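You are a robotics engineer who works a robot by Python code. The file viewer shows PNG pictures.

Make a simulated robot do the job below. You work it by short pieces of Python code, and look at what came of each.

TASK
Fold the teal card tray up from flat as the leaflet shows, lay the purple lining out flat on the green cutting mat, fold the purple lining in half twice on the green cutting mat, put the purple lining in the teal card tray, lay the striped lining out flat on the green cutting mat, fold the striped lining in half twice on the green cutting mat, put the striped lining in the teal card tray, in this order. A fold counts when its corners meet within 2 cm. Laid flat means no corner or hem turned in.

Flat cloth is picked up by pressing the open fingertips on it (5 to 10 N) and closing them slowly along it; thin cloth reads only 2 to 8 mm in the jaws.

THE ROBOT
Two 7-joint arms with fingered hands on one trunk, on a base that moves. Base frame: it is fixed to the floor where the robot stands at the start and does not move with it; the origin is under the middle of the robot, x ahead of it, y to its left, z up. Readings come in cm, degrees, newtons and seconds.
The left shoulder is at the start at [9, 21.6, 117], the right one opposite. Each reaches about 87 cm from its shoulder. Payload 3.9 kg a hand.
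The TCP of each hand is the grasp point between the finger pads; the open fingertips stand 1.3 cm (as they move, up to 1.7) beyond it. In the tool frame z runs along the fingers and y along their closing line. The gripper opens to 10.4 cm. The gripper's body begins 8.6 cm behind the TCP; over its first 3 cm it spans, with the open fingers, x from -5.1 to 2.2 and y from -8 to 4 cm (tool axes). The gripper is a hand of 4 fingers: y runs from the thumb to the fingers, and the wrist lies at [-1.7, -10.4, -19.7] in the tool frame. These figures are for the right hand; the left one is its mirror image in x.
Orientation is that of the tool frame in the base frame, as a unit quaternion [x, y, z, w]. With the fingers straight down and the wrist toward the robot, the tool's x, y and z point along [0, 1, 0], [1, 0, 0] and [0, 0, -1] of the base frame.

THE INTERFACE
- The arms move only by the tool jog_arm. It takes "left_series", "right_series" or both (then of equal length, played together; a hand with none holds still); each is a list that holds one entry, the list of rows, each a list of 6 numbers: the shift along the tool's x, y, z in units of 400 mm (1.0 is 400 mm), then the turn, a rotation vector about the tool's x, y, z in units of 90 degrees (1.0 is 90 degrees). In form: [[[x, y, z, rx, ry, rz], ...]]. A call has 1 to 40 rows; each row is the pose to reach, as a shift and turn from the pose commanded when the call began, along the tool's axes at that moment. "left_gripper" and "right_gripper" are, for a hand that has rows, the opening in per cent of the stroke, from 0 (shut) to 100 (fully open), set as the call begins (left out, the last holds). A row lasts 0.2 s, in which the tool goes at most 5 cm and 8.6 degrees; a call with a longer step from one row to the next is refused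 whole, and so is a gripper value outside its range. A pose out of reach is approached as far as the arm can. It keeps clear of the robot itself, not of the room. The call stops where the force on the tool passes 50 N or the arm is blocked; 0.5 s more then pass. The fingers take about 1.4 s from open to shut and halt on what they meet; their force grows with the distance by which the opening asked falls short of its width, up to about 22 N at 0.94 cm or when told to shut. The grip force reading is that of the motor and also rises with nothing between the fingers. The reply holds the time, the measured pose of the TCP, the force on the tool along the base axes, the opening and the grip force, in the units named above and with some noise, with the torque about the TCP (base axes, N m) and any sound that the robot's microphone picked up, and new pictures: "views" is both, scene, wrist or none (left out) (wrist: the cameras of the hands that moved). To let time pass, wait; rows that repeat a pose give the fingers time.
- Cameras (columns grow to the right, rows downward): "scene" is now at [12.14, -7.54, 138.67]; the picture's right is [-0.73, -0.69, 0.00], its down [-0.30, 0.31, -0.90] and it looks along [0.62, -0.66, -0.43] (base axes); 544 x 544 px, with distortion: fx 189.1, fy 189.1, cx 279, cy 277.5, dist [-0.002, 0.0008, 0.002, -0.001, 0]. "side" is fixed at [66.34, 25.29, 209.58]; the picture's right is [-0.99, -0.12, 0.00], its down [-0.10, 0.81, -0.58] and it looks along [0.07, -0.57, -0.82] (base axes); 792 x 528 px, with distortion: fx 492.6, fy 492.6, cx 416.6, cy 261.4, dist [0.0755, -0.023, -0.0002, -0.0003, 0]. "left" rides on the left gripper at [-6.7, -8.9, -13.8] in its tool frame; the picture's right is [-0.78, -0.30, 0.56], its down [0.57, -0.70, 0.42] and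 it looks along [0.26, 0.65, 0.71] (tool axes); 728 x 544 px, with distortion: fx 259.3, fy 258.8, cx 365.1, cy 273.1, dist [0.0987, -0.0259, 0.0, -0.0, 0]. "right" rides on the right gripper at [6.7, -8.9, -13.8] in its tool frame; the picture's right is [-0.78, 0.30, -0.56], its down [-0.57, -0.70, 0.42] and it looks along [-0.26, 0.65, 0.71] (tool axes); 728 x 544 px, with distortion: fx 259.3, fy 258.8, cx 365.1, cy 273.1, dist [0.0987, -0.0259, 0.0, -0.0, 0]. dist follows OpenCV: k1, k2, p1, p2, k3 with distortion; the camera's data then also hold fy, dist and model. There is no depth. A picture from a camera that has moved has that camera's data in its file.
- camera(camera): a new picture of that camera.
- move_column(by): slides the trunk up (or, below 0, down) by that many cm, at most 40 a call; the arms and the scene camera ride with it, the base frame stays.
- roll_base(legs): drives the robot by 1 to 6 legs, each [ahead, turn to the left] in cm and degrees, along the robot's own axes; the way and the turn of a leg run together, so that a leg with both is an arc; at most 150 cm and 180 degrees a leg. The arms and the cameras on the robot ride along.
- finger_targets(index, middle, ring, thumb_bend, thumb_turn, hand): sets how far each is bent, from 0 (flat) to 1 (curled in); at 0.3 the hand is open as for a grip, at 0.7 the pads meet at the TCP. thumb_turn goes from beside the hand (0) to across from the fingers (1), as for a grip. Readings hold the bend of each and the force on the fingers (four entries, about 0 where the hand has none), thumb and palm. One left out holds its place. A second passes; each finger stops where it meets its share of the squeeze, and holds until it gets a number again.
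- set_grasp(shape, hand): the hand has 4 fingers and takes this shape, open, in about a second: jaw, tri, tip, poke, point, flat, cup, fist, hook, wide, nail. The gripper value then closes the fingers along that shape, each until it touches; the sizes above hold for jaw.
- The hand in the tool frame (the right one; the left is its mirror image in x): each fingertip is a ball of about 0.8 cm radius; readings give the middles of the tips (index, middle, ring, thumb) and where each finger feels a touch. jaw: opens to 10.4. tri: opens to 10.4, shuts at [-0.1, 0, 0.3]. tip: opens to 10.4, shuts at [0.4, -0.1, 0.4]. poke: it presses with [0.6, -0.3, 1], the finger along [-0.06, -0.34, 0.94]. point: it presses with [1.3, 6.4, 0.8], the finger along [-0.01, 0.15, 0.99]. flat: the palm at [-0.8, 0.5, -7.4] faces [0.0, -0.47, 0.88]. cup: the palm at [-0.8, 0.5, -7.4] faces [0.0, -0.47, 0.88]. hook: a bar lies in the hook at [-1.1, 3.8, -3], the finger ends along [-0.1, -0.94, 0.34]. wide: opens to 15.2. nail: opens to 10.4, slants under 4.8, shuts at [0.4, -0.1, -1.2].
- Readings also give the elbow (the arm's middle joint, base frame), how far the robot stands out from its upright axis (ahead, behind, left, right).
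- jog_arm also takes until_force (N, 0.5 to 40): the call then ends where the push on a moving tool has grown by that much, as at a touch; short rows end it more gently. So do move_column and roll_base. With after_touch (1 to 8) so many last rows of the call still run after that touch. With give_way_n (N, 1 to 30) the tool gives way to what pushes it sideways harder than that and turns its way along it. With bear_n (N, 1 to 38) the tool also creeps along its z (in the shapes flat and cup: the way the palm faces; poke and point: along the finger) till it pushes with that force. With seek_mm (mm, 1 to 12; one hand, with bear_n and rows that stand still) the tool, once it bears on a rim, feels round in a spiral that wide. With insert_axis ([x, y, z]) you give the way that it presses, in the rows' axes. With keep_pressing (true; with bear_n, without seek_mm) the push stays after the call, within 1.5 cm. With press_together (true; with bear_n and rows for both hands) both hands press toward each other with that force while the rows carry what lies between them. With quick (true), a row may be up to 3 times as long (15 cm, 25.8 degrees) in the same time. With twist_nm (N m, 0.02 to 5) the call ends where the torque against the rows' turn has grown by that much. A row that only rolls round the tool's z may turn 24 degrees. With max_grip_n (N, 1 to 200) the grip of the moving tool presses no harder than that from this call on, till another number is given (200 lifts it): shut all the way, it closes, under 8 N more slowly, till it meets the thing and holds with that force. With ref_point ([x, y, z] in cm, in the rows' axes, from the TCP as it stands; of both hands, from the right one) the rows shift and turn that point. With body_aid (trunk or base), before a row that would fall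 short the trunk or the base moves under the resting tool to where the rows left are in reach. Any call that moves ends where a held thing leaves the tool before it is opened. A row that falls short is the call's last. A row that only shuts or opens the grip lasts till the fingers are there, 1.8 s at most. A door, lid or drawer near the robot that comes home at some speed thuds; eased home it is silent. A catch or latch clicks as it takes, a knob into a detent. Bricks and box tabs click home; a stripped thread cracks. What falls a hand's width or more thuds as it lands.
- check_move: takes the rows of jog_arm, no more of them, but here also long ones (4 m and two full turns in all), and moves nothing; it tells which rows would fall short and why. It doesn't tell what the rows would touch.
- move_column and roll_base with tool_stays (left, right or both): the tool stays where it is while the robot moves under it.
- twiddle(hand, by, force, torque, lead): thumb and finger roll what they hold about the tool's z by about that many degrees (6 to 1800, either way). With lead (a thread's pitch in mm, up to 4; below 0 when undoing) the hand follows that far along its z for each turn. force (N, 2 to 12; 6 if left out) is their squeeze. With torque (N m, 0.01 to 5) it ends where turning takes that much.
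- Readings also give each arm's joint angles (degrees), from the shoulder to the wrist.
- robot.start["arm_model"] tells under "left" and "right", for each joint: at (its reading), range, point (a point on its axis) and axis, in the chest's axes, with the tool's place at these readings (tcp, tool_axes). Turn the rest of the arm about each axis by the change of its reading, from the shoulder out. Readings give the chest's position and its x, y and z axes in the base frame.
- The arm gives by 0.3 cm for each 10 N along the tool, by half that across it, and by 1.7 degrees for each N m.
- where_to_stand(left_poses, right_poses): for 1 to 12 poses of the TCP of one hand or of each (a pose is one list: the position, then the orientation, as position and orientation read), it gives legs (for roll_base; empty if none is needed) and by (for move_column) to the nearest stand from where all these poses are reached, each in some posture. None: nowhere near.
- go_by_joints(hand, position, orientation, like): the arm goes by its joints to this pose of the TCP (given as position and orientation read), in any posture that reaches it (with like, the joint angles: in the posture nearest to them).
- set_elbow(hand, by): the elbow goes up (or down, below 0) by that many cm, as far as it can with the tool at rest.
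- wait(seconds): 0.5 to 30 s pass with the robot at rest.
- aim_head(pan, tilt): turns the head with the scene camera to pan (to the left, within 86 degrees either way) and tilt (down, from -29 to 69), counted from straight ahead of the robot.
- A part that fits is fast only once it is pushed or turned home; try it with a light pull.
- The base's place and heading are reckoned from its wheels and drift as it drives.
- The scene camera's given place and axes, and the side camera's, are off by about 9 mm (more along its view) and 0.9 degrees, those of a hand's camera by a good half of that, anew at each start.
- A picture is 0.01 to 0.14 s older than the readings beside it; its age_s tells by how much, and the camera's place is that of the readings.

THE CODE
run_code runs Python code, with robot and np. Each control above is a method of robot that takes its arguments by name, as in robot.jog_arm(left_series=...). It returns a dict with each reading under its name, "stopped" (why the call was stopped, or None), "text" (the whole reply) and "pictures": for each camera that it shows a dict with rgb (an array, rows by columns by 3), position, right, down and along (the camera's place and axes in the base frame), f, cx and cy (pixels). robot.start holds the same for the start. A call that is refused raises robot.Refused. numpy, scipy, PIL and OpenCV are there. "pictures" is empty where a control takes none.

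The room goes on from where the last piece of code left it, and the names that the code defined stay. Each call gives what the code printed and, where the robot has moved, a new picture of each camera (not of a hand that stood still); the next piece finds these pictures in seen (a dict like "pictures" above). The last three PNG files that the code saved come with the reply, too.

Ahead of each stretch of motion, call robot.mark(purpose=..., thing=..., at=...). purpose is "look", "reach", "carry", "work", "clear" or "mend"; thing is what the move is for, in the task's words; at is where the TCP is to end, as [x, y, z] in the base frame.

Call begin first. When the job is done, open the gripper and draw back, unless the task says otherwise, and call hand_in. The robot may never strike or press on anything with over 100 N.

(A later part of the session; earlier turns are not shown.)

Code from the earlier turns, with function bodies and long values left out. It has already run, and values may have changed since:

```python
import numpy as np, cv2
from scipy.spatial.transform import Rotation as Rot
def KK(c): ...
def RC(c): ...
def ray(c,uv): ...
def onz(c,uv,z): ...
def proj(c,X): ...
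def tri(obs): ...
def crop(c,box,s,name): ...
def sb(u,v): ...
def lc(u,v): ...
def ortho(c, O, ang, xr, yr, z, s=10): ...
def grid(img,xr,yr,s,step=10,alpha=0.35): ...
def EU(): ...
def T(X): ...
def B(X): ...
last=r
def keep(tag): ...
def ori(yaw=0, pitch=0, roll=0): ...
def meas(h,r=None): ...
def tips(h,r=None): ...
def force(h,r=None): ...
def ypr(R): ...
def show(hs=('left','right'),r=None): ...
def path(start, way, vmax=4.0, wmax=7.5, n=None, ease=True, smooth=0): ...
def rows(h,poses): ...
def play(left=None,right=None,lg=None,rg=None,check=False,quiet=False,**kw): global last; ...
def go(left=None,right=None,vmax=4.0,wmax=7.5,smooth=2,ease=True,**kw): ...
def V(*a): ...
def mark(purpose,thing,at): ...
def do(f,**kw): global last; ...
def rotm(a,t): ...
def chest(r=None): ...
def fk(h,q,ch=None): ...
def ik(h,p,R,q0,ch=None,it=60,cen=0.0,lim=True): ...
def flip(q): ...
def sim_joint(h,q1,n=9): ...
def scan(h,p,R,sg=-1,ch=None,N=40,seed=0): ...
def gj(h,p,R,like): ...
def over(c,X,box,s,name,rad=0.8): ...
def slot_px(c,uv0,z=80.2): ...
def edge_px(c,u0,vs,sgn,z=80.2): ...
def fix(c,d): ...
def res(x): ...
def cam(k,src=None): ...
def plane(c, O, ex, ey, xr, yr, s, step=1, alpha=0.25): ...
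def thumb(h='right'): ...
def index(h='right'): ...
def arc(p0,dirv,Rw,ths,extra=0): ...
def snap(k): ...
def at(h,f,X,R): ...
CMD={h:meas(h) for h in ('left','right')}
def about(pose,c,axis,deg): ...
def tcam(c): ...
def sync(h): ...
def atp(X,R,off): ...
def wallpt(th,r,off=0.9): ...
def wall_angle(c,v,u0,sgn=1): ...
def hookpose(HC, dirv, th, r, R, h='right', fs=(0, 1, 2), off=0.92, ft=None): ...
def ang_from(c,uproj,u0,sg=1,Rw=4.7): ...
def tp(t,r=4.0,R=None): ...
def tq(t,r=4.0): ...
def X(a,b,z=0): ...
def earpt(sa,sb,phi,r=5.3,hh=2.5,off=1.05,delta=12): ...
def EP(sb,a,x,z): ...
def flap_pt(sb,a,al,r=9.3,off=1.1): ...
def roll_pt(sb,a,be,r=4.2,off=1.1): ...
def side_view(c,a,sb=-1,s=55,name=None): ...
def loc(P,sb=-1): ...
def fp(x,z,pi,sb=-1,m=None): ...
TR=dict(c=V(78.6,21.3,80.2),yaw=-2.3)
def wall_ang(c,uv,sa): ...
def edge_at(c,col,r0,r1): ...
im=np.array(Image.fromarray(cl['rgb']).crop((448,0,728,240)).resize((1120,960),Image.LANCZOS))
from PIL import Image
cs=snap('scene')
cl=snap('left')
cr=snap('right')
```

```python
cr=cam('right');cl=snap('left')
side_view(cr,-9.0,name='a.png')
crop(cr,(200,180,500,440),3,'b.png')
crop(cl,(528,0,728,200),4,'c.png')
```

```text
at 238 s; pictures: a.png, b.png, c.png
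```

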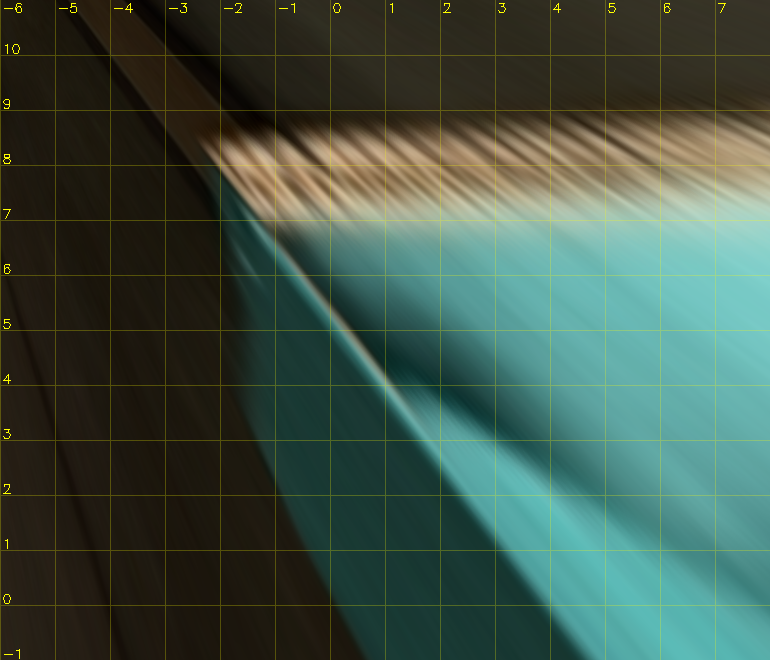

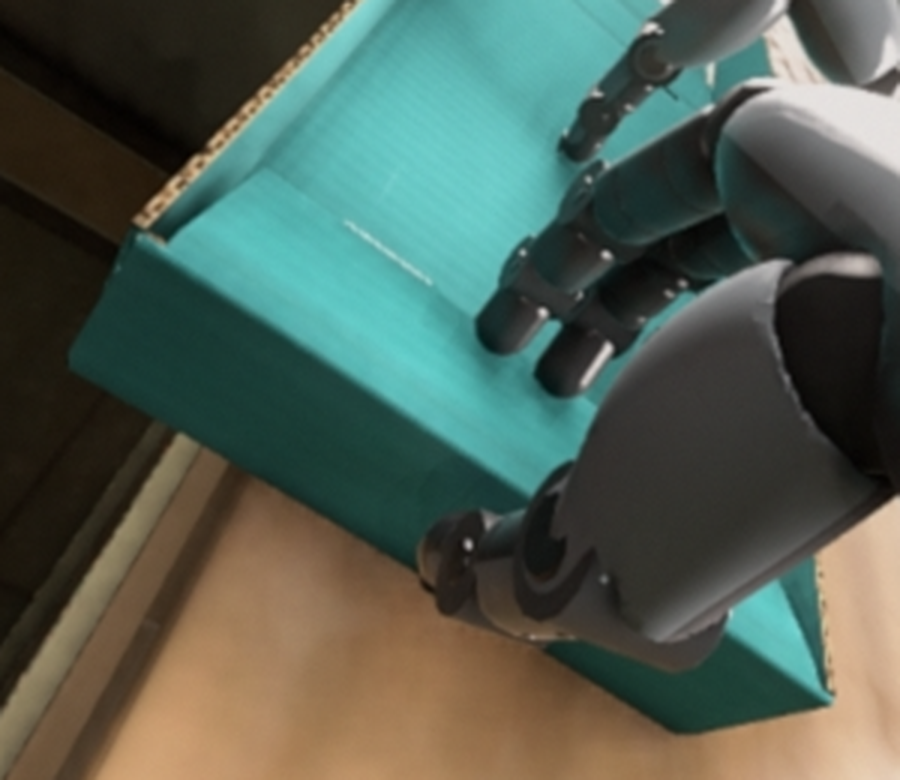

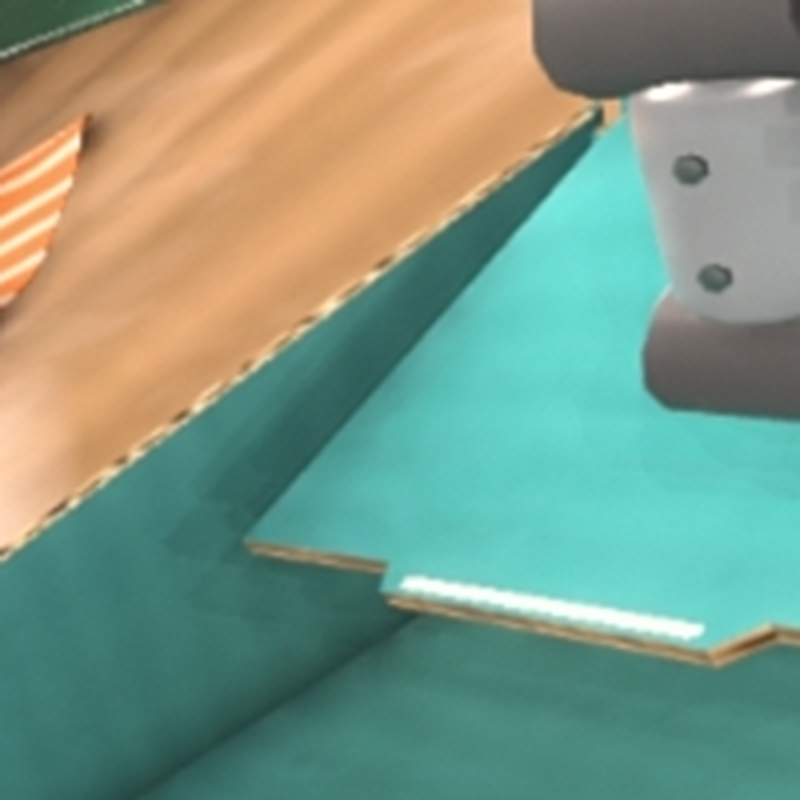

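```python
def MIDat(pc):
    m=np.array(last['right_fingertips'][1]).copy();m[1]=(0.1037*pc+1.65)/2-0.06;m[2]=0.44;return m
for pc,(x,z,pi) in [(30,(3.65,3.15,3)),(21,(2.75,2.3,0))]:
    go(right=[fp(x,z,pi,m=MIDat(pc))],vmax=0.5,wmax=2.5,ease=False,smooth=0,until_force=15,rg=pc)
    print(loc(tips('right')).round(2),last['right_touch'])
    if last['stopped']: break
```

```text
t 238.6 stopped None ["right joints allow a turn about the tool's z of: [10.0, -160.0]"]
  right p [77.12  5.34 84.06] ypr [87.8  3.4 -0.2] F [-2.6 -2.6  7.1] open 2.99 grip 4.6 ff [1.8, 2.9, 0.0, 0.0, 5.9, 0.0] elb [ 56. -29. 118.] q [ 60  61 -80 106 104 -37 -46]
[[-1.74  3.12  3.61]
 [ 0.21  3.47  3.66]
 [ 2.26  3.14  3.97]
 [-0.93 -0.72  3.49]] [[0.96, 1.57, 0.81], [-1.0, 2.02, 1.15], None, [0.13, -1.28, 0.22]]
t 239.5 stopped None ["right joints allow a turn about the tool's z of: [10.0, -160.0]"]
  right p [77.16  5.35 83.23] ypr [88.   0.6 -0.3] F [0.7 2.8 4.7] open 2.93 grip 5.0 ff [1.9, 2.1, 1.3, 0.0, 0.2, 0.0] elb [ 56. -29. 118.] q [ 61  60 -82 106 100 -37 -43]
[[-1.72  3.25  2.69]
 [ 0.23  3.42  2.75]
 [ 2.29  3.17  3.05]
 [-0.8  -0.67  2.82]] [[0.92, 1.6, 0.7], [-0.8, 1.82, 1.11], [-3.24, 1.52, 0.51], None]
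at 240 s; pictures: scene, right, side
```

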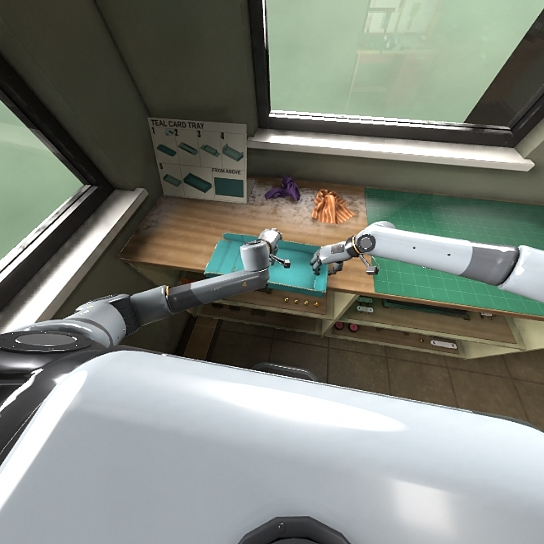

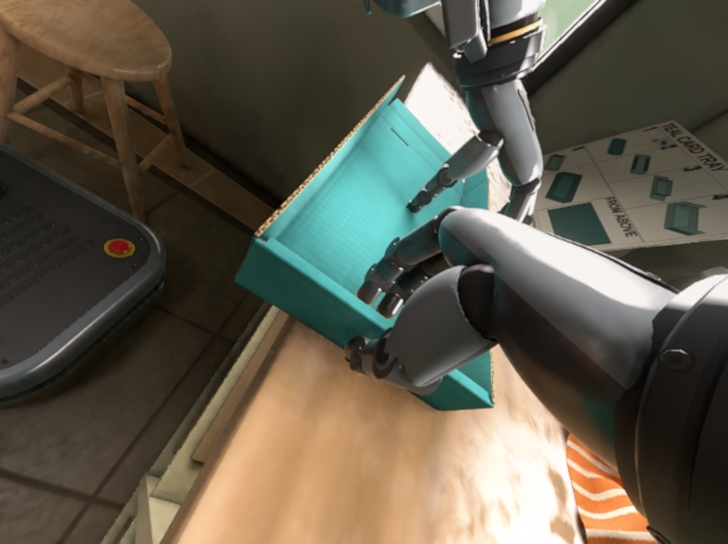

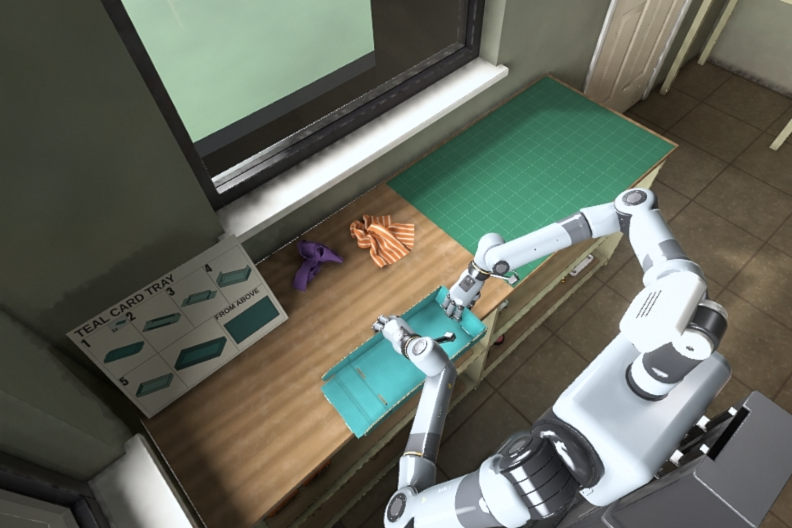

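```python
cr=cam('right');cl=snap('left')
crop(cr,(200,180,520,440),3,'b.png')
crop(cl,(478,0,728,250),4,'c.png')
print(last['text'])
cs=snap('scene');crop(cs,(280,220,360,310),10,'d.png')
```

```text
time_s: 239.5
left_position: [80.4, -35.56, 82.89]
left_orientation: [0.908, 0.398, 0.049, 0.121]
left_contact_force: [2.5, -1.5, 9.2]
left_still pressing with: 8
left_wrist_torque: [0.28, 0.32, -0.04]
left_opening: 8.69
left_grip_force: 0.1
left_shape: jaw
left_bend: [0.37, 0.37, 0.37, 0.37, 0.98]
left_finger forces: [0.7, 0.0, 0.0, 0.1, 9.3, 0.0]
left_fingertips: [[-1.1, 4.95, 0.48], [1.11, 5.07, 0.42], [3.46, 5.16, 0.02], [0.03, -5.17, 0.3]]
left_touch: [[-1.21, 4.29, -0.97], -, -, [-0.49, -5.92, 1.1]]
left_joint angles: [20.7, 42.2, -56.6, 105.9, -9.8, -57.5, 74.7]
left_elbow: [69.22, 10.74, 102.14]
right_position: [62.51, -45.55, 83.23]
right_orientation: [0.359, 0.933, 0.004, 0.004]
right_contact_force: [2.3, 1.7, 4.7]
right_wrist_torque: [0.02, -0.08, 0.01]
right_opening: 2.93
right_grip_force: 5.0
right_shape: jaw
right_bend: [0.6, 0.59, 0.62, 0.59, 1.0]
right_finger forces: [1.9, 2.1, 1.3, 0.0, 0.2, 0.0]
right_fingertips: [[0.91, 2.04, 0.36], [-1.04, 2.2, 0.31], [-3.1, 1.95, 0.01], [0.01, -1.88, 0.19]]
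right_touch: [[0.92, 1.6, 0.7], [-0.8, 1.82, 1.11], [-3.24, 1.52, 0.51], -]
right_joint angles: [60.7, 59.7, -82.2, 106.3, 100.4, -37.3, -43.1]
right_elbow: [24.69, -58.01, 118.4]
right joints allow a turn about the tool's z of: [10.0, -160.0]
trunk travel left (down, up): [-68.0, 26.0]
robot x, y, heading: [29.64, -6.99, -40.2]
stands out: [63.7, 23.5, 46.7, 49.1]
chest position: [29.52, -7.07, 122.66]
chest axes: [[0.7633, -0.646, 0.001], [0.646, 0.7633, -0.0002], [-0.0006, 0.0008, 1.0]]
head pan, tilt: [10.0, 60.1]
at 240 s; pictures: b.png, c.png, d.png
```

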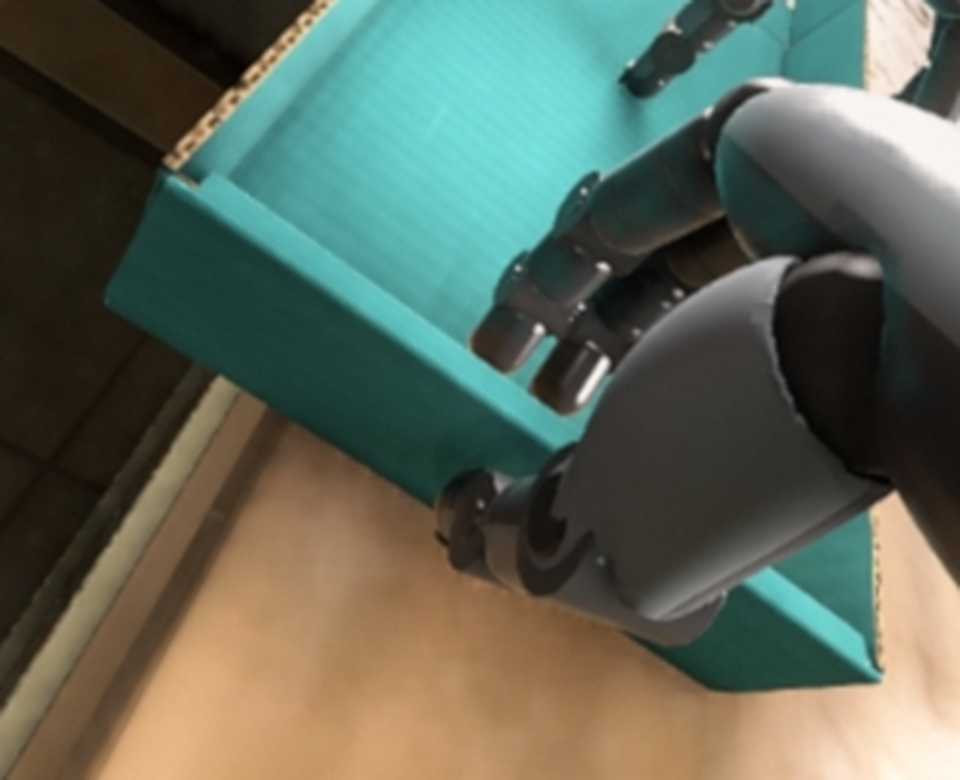

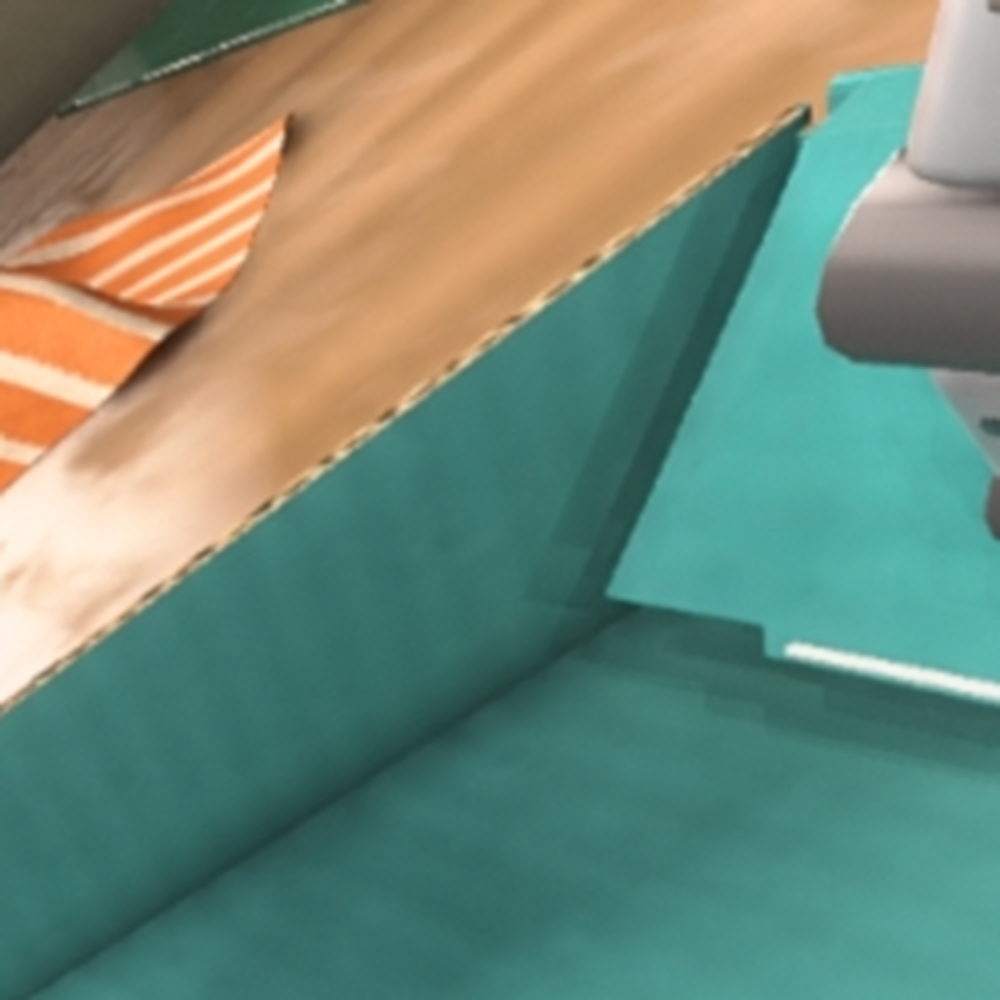

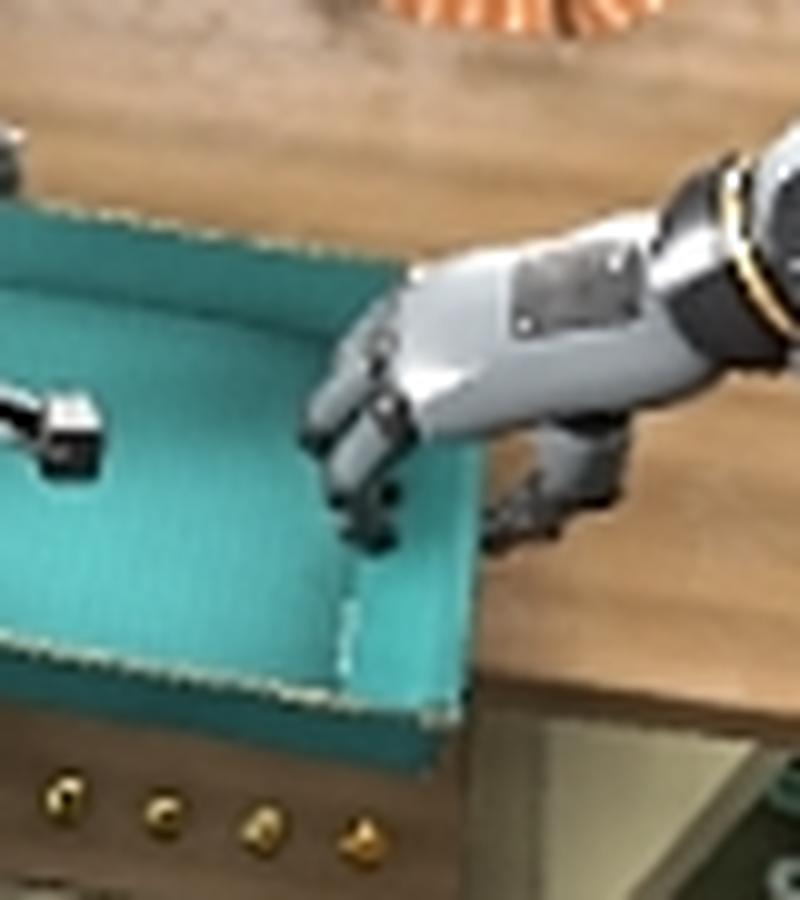

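```python
def tp(x,z,pi=0,sb=-1,a=-1.0): return (EP(sb,a,x,z),ori(TR['yaw']-90*sb,pi))
print(loc(CMD['right'][0]))
go(right=[tp(0.75,2.55)],vmax=0.4,wmax=2.5,ease=False,smooth=0,rg=10,max_grip_n=14)
print(loc(tips('right')).round(2),last['right_touch'])
```

```text
[[-1.05  0.9   2.74]]
t 240.0 stopped None ["right joints allow a turn about the tool's z of: [10.0, -160.0]"]
  right p [77.05  5.13 83.03] ypr [88.   0.6 -0.3] F [-0.2  3.2  4.3] open 2.57 grip 4.9 ff [2.4, 1.8, 1.0, 0.1, 0.7, 0.0] elb [ 57. -28. 118.] q [ 60  60 -82 106 101 -37 -44]
[[-1.81  3.    2.43]
 [ 0.23  3.07  2.4 ]
 [ 2.19  2.94  2.85]
 [-0.92 -0.82  2.61]] [[0.89, 1.48, 0.77], [-1.0, 1.6, 0.85], [-3.11, 1.24, 0.31], [0.0, -0.97, 0.2]]
at 240 s; pictures: scene, right, side
```

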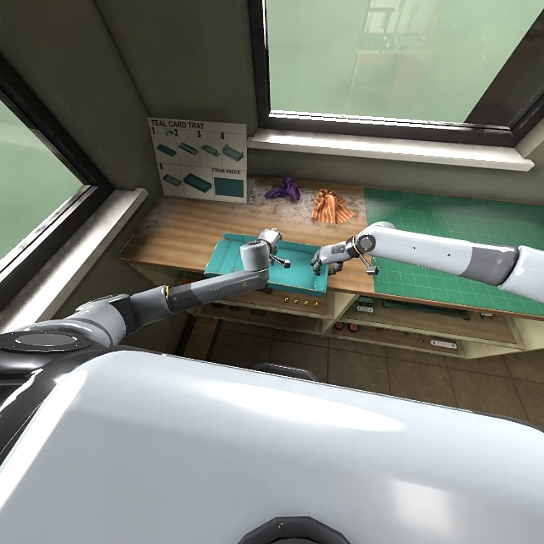

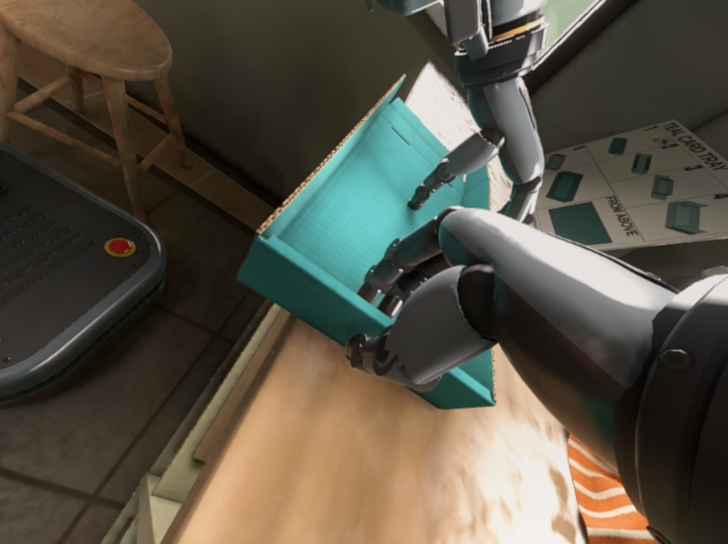

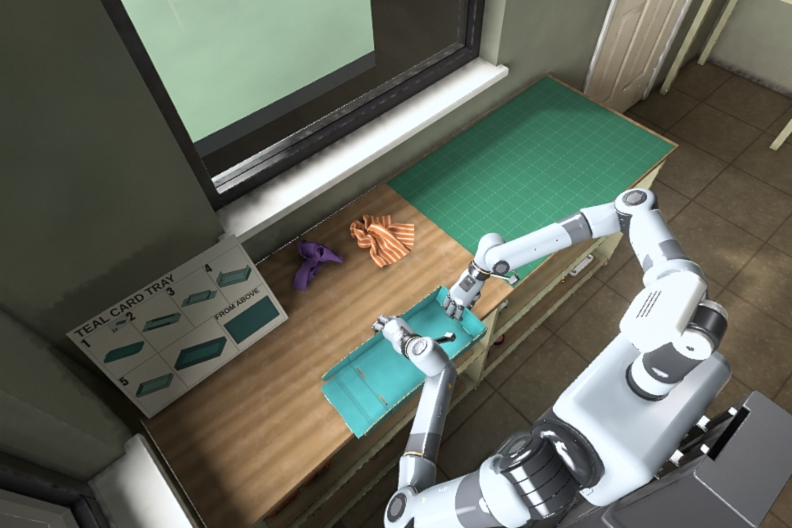

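```python
play(right=[tp(0.7,2.5),tp(0.62,2.45),tp(0.55,2.4)]+[tp(0.5,2.4)]*4,rg=0)
print(loc(tips('right')).round(2),last['right_touch'])
```

```text
t 241.7 stopped stopped in row 6 (right hand): the held thing left the tool; the commanded pose is now the measured one ["right joints allow a turn about the tool's z of: [10.0, -160.0]", 'stopped in row 6 (right hand): the held thing left the tool; the commanded pose is now the measured one']
  right p [77.07  5.01 82.91] ypr [88.   0.7 -0.6] F [-1.   1.9  2.3] open 2.22 grip 4.8 ff [2.3, 1.9, 0.6, 0.1, 1.0, 0.0] elb [ 56. -28. 118.] q [ 60  60 -82 106 101 -37 -44]
[[-1.78  2.88  2.31]
 [ 0.18  2.85  2.39]
 [ 2.29  2.67  2.83]
 [-0.89 -0.84  2.51]] [[0.87, 1.39, 0.75], [-1.18, 1.4, 0.68], [-3.12, 1.23, 0.34], [0.04, -0.89, 0.11]]
at 242 s; pictures: scene, left, side
```

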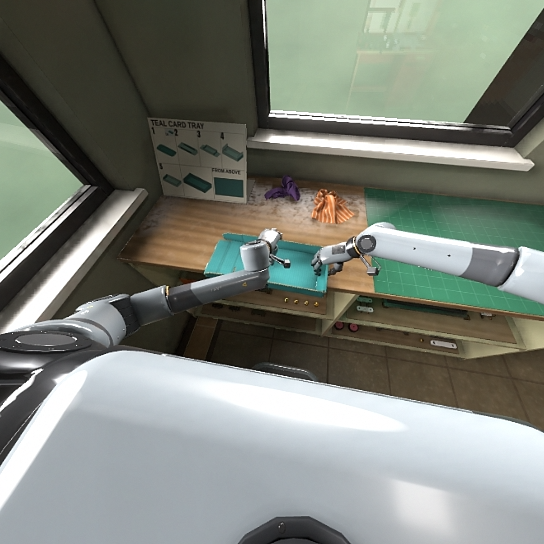

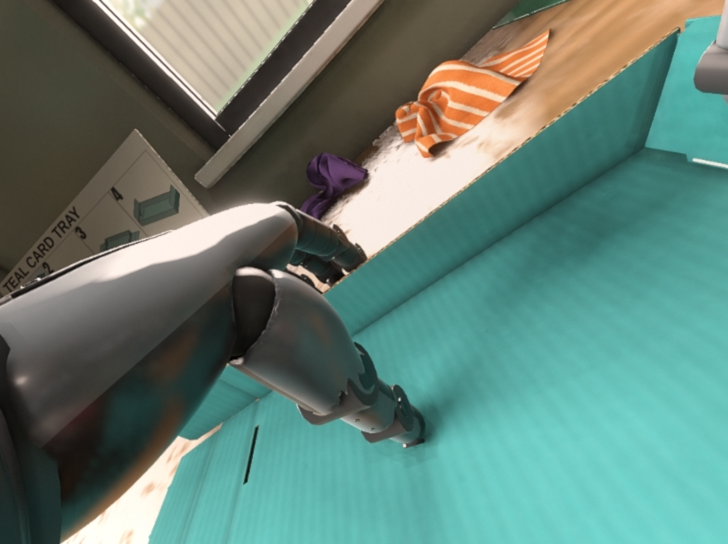

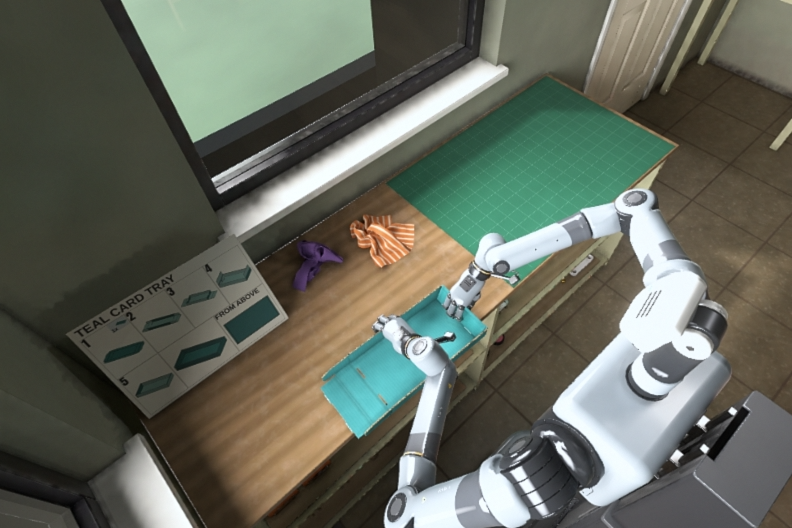

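```python
cr=snap('right');cl=snap('left')
crop(cr,(200,180,520,440),3,'b.png')
crop(cl,(528,0,728,200),5,'c.png')
print(last['text'][600:])
print(loc(meas('right')[0]),loc(CMD['right'][0]))
```

```text
elbow: [69.32, 10.41, 102.18]
right_position: [62.22, -45.76, 82.91]
right_orientation: [0.359, 0.933, 0.004, 0.007]
right_contact_force: [0.4, 2.1, 2.3]
right_mean force: [2.03, 2.96, 5.15]
right_wrist_torque: [0.03, -0.02, 0.03]
right_opening: 2.22
right_grip_force: 4.8
right_shape: jaw
right_bend: [0.61, 0.61, 0.62, 0.62, 1.0]
right_finger forces: [2.3, 1.9, 0.6, 0.1, 1.0, 0.0]
right_fingertips: [[0.9, 2.02, 0.42], [-1.06, 1.98, 0.36], [-3.17, 1.8, -0.07], [0.03, -1.7, 0.18]]
right_touch: [[0.87, 1.39, 0.75], [-1.18, 1.4, 0.68], [-3.12, 1.23, 0.34], [0.04, -0.89, 0.11]]
right_joint angles: [60.3, 59.7, -82.0, 106.0, 100.6, -37.3, -43.9]
right_elbow: [24.82, -57.91, 118.05]
right joints allow a turn about the tool's z of: [10.0, -160.0]
trunk travel left (down, up): [-67.9, 26.1]
robot x, y, heading: [29.64, -6.99, -40.3]
stands out: [63.7, 23.5, 46.7, 49.1]
chest position: [29.54, -7.09, 122.66]
chest axes: [[0.7629, -0.6465, 0.0008], [0.6465, 0.7629, -0.0002], [-0.0005, 0.0007, 1.0]]
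head pan, tilt: [10.0, 60.1]
stopped in row 6 (right hand): the held thing left the tool; the commanded pose is now the measured one
[[-0.87  0.86  2.71]] [[-0.85  0.83  2.64]]
at 242 s; pictures: b.png, c.png
```

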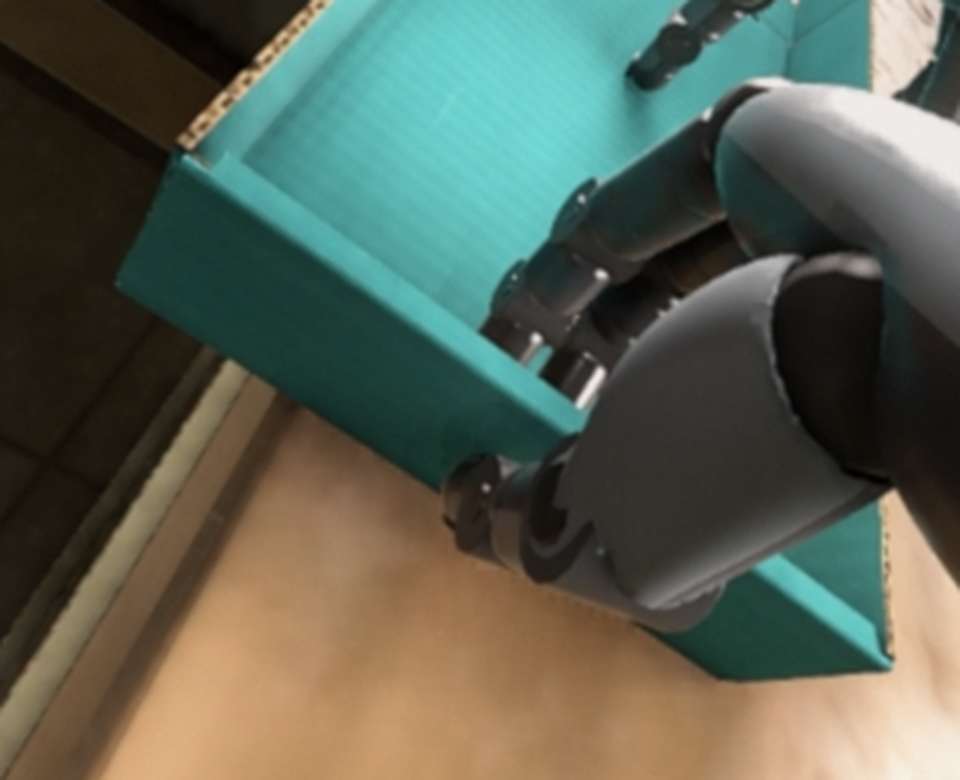

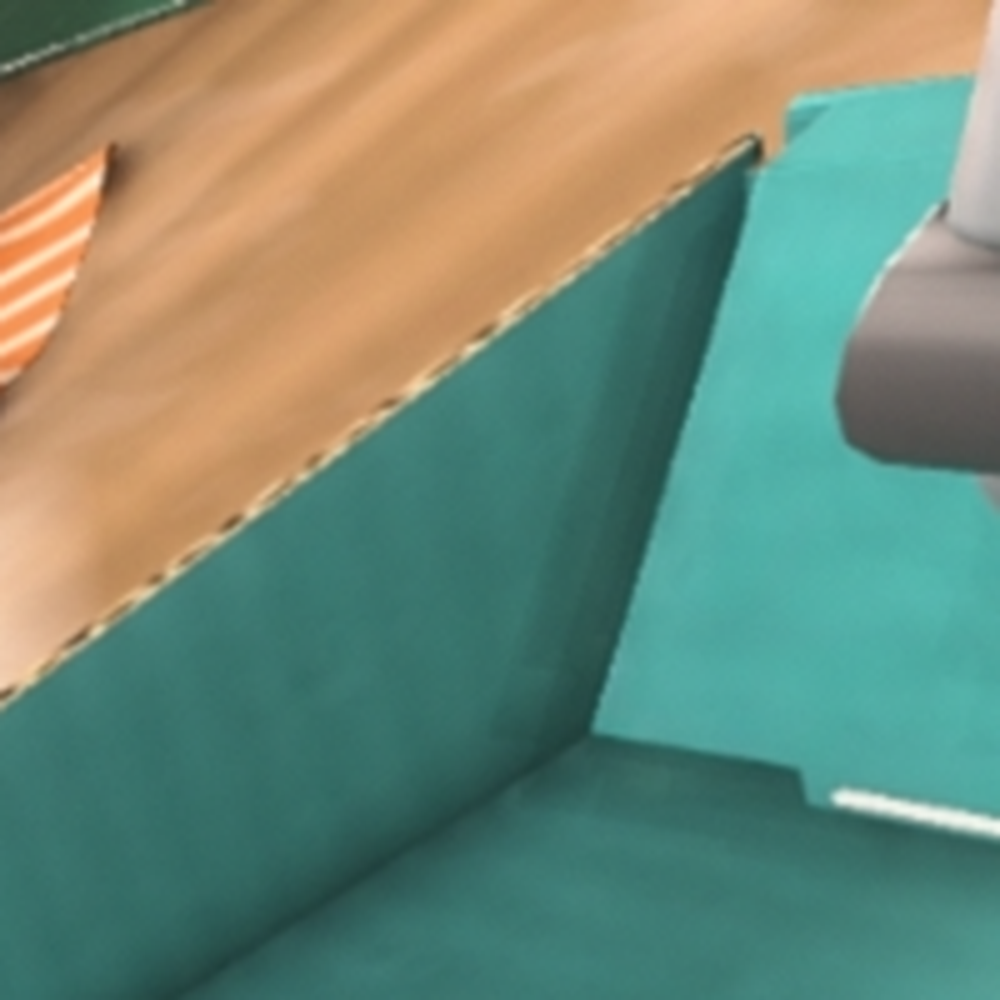

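```python
play(right=[tp(0.7,2.55),tp(0.55,2.45),tp(0.45,2.4)]+[tp(0.4,2.4)]*4,rg=0,max_grip_n=200)
print(loc(tips('right')).round(2),last['right_touch'],last['right_bend'],loc(meas('right')[0]))
```

```text
t 244.1 stopped None ["right joints allow a turn about the tool's z of: [10.0, -160.0]"]
  right p [77.02  4.73 82.84] ypr [88.   0.3  0.1] F [0.8 4.9 5.1] open 1.75 grip 22.4 ff [11.4, 6.6, 3.6, 0.0, 16.2, 0.0] elb [ 56. -29. 118.] q [ 60  60 -82 106 101 -38 -44]
[[-1.66  2.26  2.28]
 [ 0.12  2.43  2.28]
 [ 2.21  2.19  2.69]
 [-0.87 -0.72  2.44]] [[0.74, 1.25, 0.62], [-1.12, 1.23, 0.8], [-3.15, 1.15, 0.13], [-0.03, -0.8, 0.19]] [0.63, 0.62, 0.64, 0.64, 1.0] [[-0.91  0.58  2.64]]
at 244 s; pictures: scene, right, left, side
```

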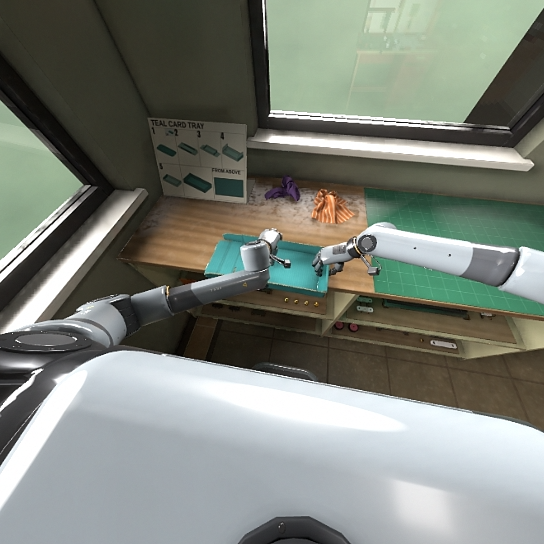

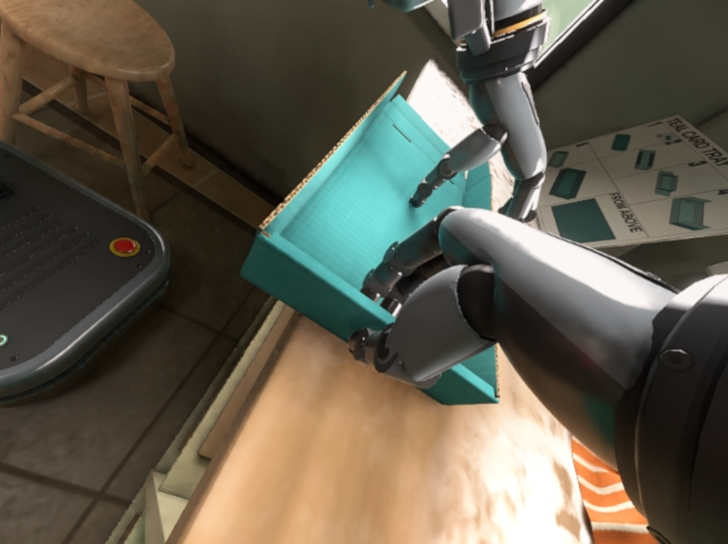

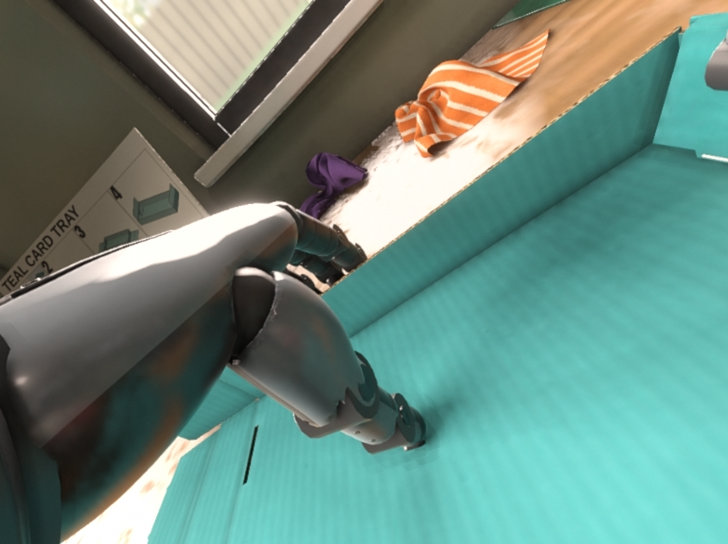

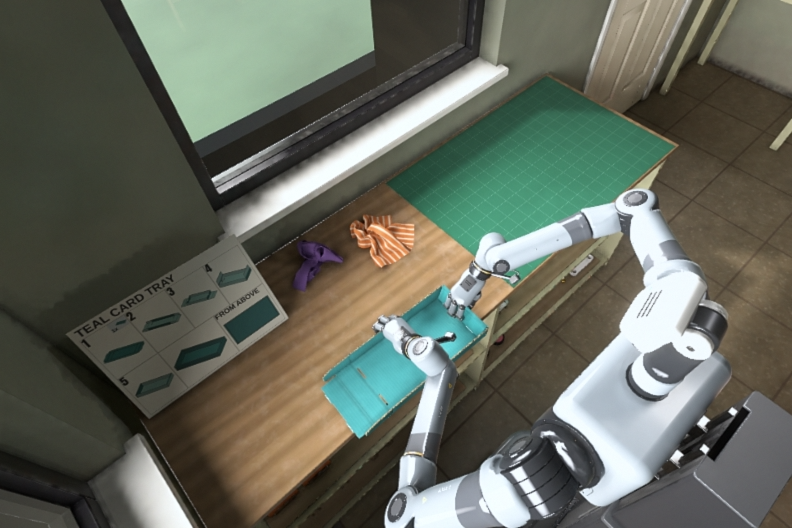

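```python
cr=cam('right');cl=cam('left')
crop(cr,(200,180,520,440),3,'b.png')
crop(cl,(578,0,728,200),5,'c.png')
for nm,uv in [('corner',(653,143)),('tab',(697,156))]:
    for z in (80.2,80.5): print(nm,z,loc(T(onz(cl,uv,z))).round(2))
print(loc(T(onz(cl,(600,175),80.2))).round(2))
cs=cam('scene');crop(cs,(280,220,360,310),10,'d.png')
```

```text
corner 80.2 [[8.86 2.13 0.  ]]
corner 80.5 [[8.54 2.41 0.3 ]]
tab 80.2 [[6.48 2.44 0.  ]]
tab 80.5 [[6.21 2.71 0.3 ]]
[[8.99 4.7  0.  ]]
at 244 s; pictures: b.png, c.png, d.png
```

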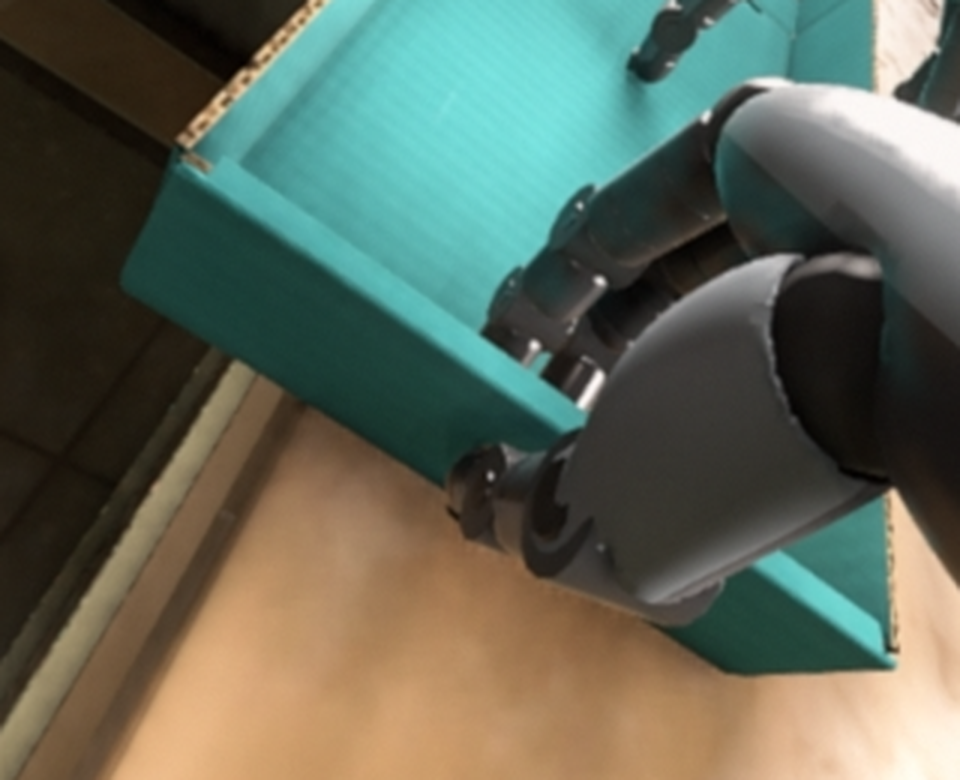

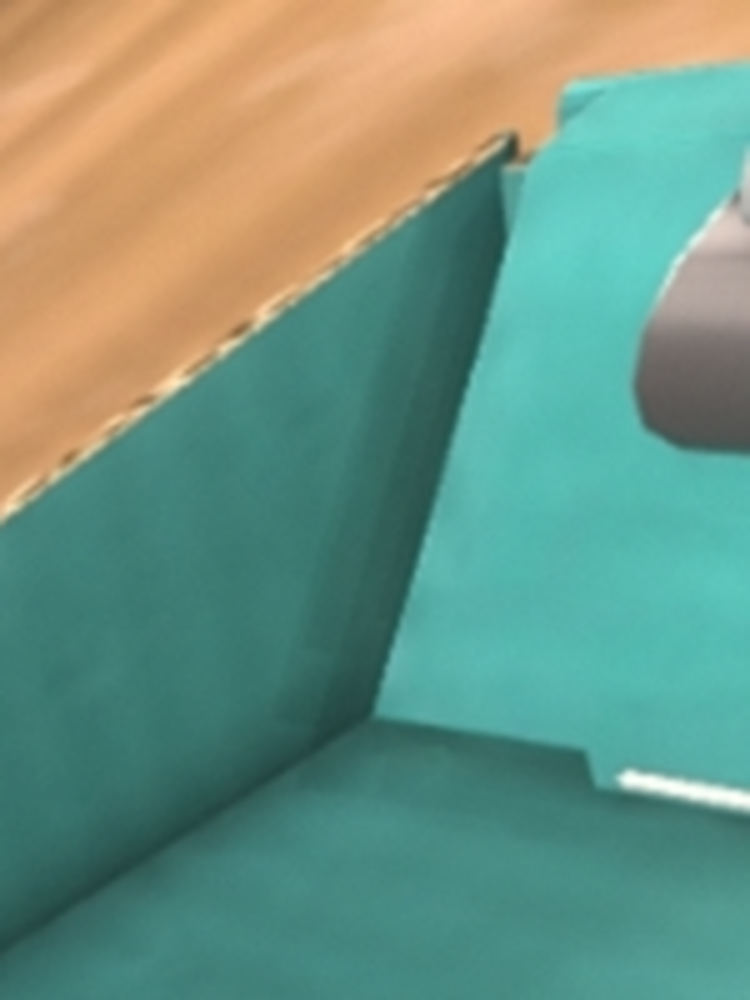

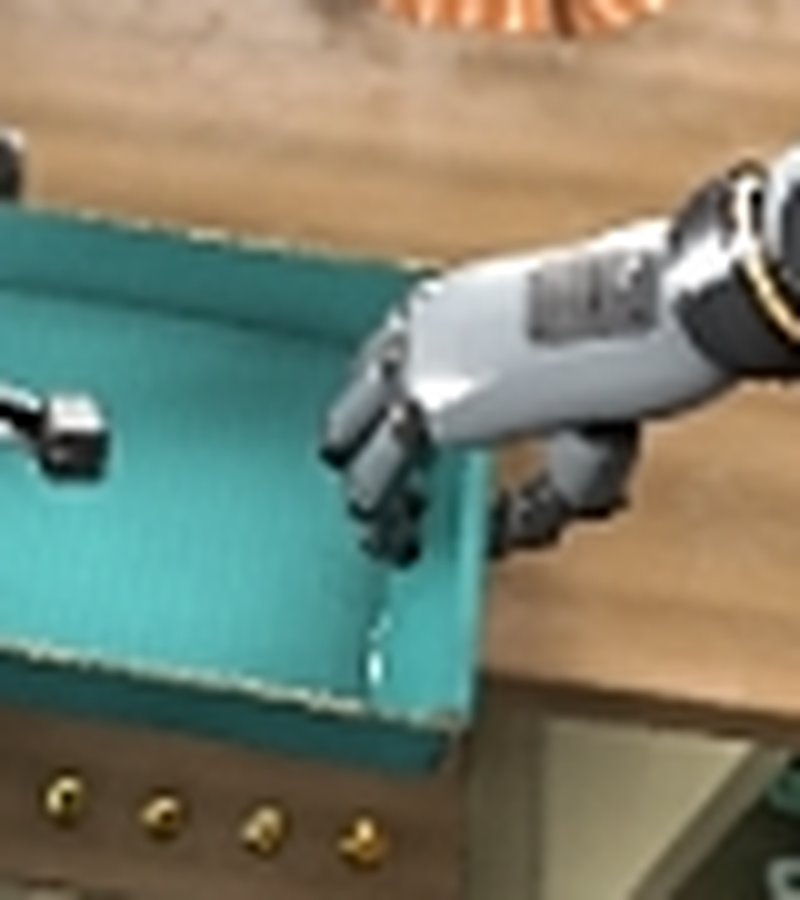

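```python
p0=CMD['right'];th=thumb('right');ax=Rot.from_euler('z',TR['yaw'],degrees=True).apply([1,0,0])
cand=about(p0,th,ax,10);print(ypr(cand[1]))
s=1 if ypr(cand[1])[1]>0 else -1
W=[about(p0,th,ax,s*a) for a in (2,4,6,8,10,12,14)]
W=[(p+V(0,0,0.1),R) for p,R in W]
play(right=W+[W[-1]]*2)
print(loc(tips('right')).round(2),last['right_touch'],last['right_bend'],loc(meas('right')[0]))
```

```text
[87.7 10.   0. ]
t 246.0 stopped None ["right joints allow a turn about the tool's z of: [20.0, -150.0]"]
  right p [76.96  4.48 82.95] ypr [87.8 13.7  0.5] F [-0.6  3.3 -0.1] open 1.75 grip 21.9 ff [9.1, 5.4, 3.4, 0.1, 17.7, 0.1] elb [ 53. -30. 115.] q [ 49  61 -69 101 119 -39 -66]
[[-1.71  2.05  2.8 ]
 [ 0.2   2.    2.81]
 [ 2.15  1.91  3.13]
 [-0.98 -0.84  2.34]] [[0.82, 1.25, 0.41], [-1.14, 1.19, 0.57], [-3.08, 1.07, 0.14], [0.0, -0.52, 0.28]] [0.63, 0.63, 0.63, 0.64, 1.0] [[-0.96  0.33  2.75]]
at 246 s; pictures: scene, right, side
```

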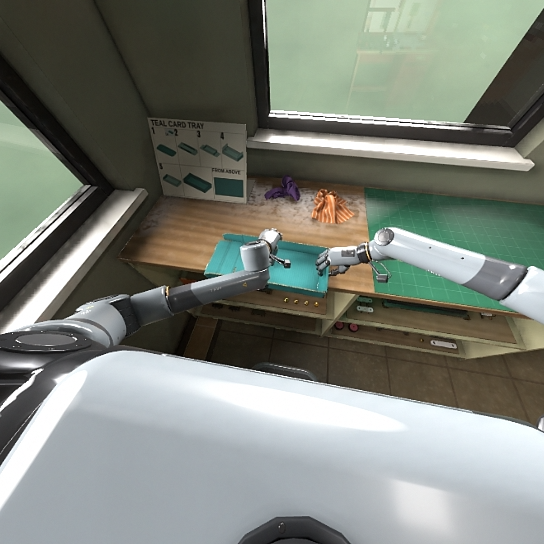

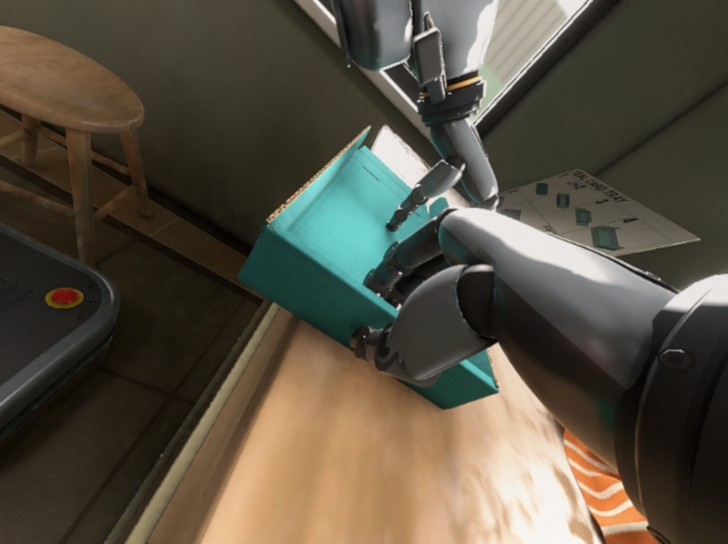

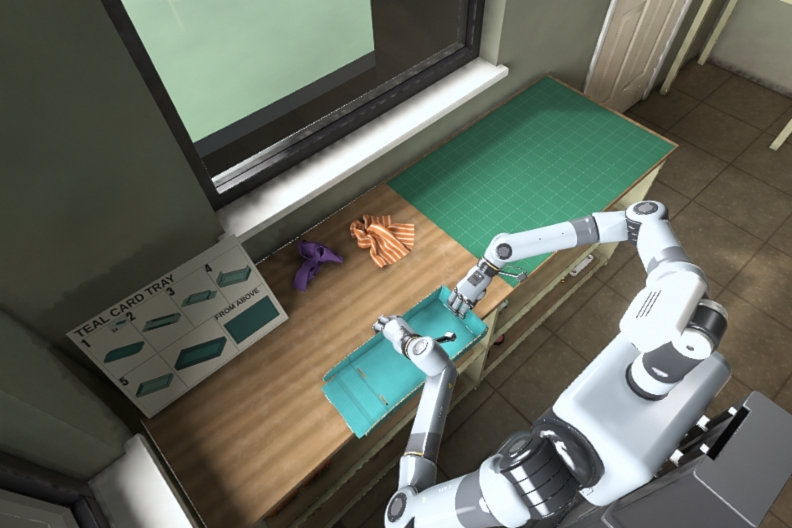

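```python
cr=cam('right');cl=snap('left')
crop(cr,(200,180,520,440),3,'b.png')
crop(cl,(578,0,728,200),5,'c.png')
cs=cam('scene');crop(cs,(280,220,360,310),10,'d.png')
print(last['text'][:900])
```

```text
time_s: 246.0
left_position: [80.2, -35.52, 82.82]
left_orientation: [0.907, 0.401, 0.047, 0.119]
left_contact_force: [-0.6, -1.8, 8.4]
left_mean force: [-1.03, -2.11, 8.61]
left_still pressing with: 8
left_wrist_torque: [0.27, 0.42, 0.13]
left_opening: 8.7
left_grip_force: 0.0
left_shape: jaw
left_bend: [0.37, 0.37, 0.37, 0.36, 0.98]
left_finger forces: [0.1, 0.0, 0.0, 0.1, 8.7, 0.0]
left_fingertips: [[-1.1, 5.08, 0.42], [1.11, 5.07, 0.42], [3.46, 5.16, 0.02], [-0.04, -5.23, 0.3]]
left_touch: [-, -, -, [-0.4, -6.05, 1.04]]
left_joint angles: [20.6, 42.1, -56.5, 106.1, -9.8, -57.7, 74.8]
left_elbow: [68.98, 10.38, 101.98]
right_position: [61.8, -46.09, 82.95]
right_orientation: [0.357, 0.926, 0.113, 0.039]
right_contact_force: [1.7, 2.9, -0.1]
right_mean force: [2.72, 2.45, 0.04]
right_wrist_torque: [-0.09, 0.16, 0.05]
right_opening: 1.75
right_grip_force: 21.9
right_shape: jaw
right_ben
at 246 s; pictures: b.png, c.png, d.png
```

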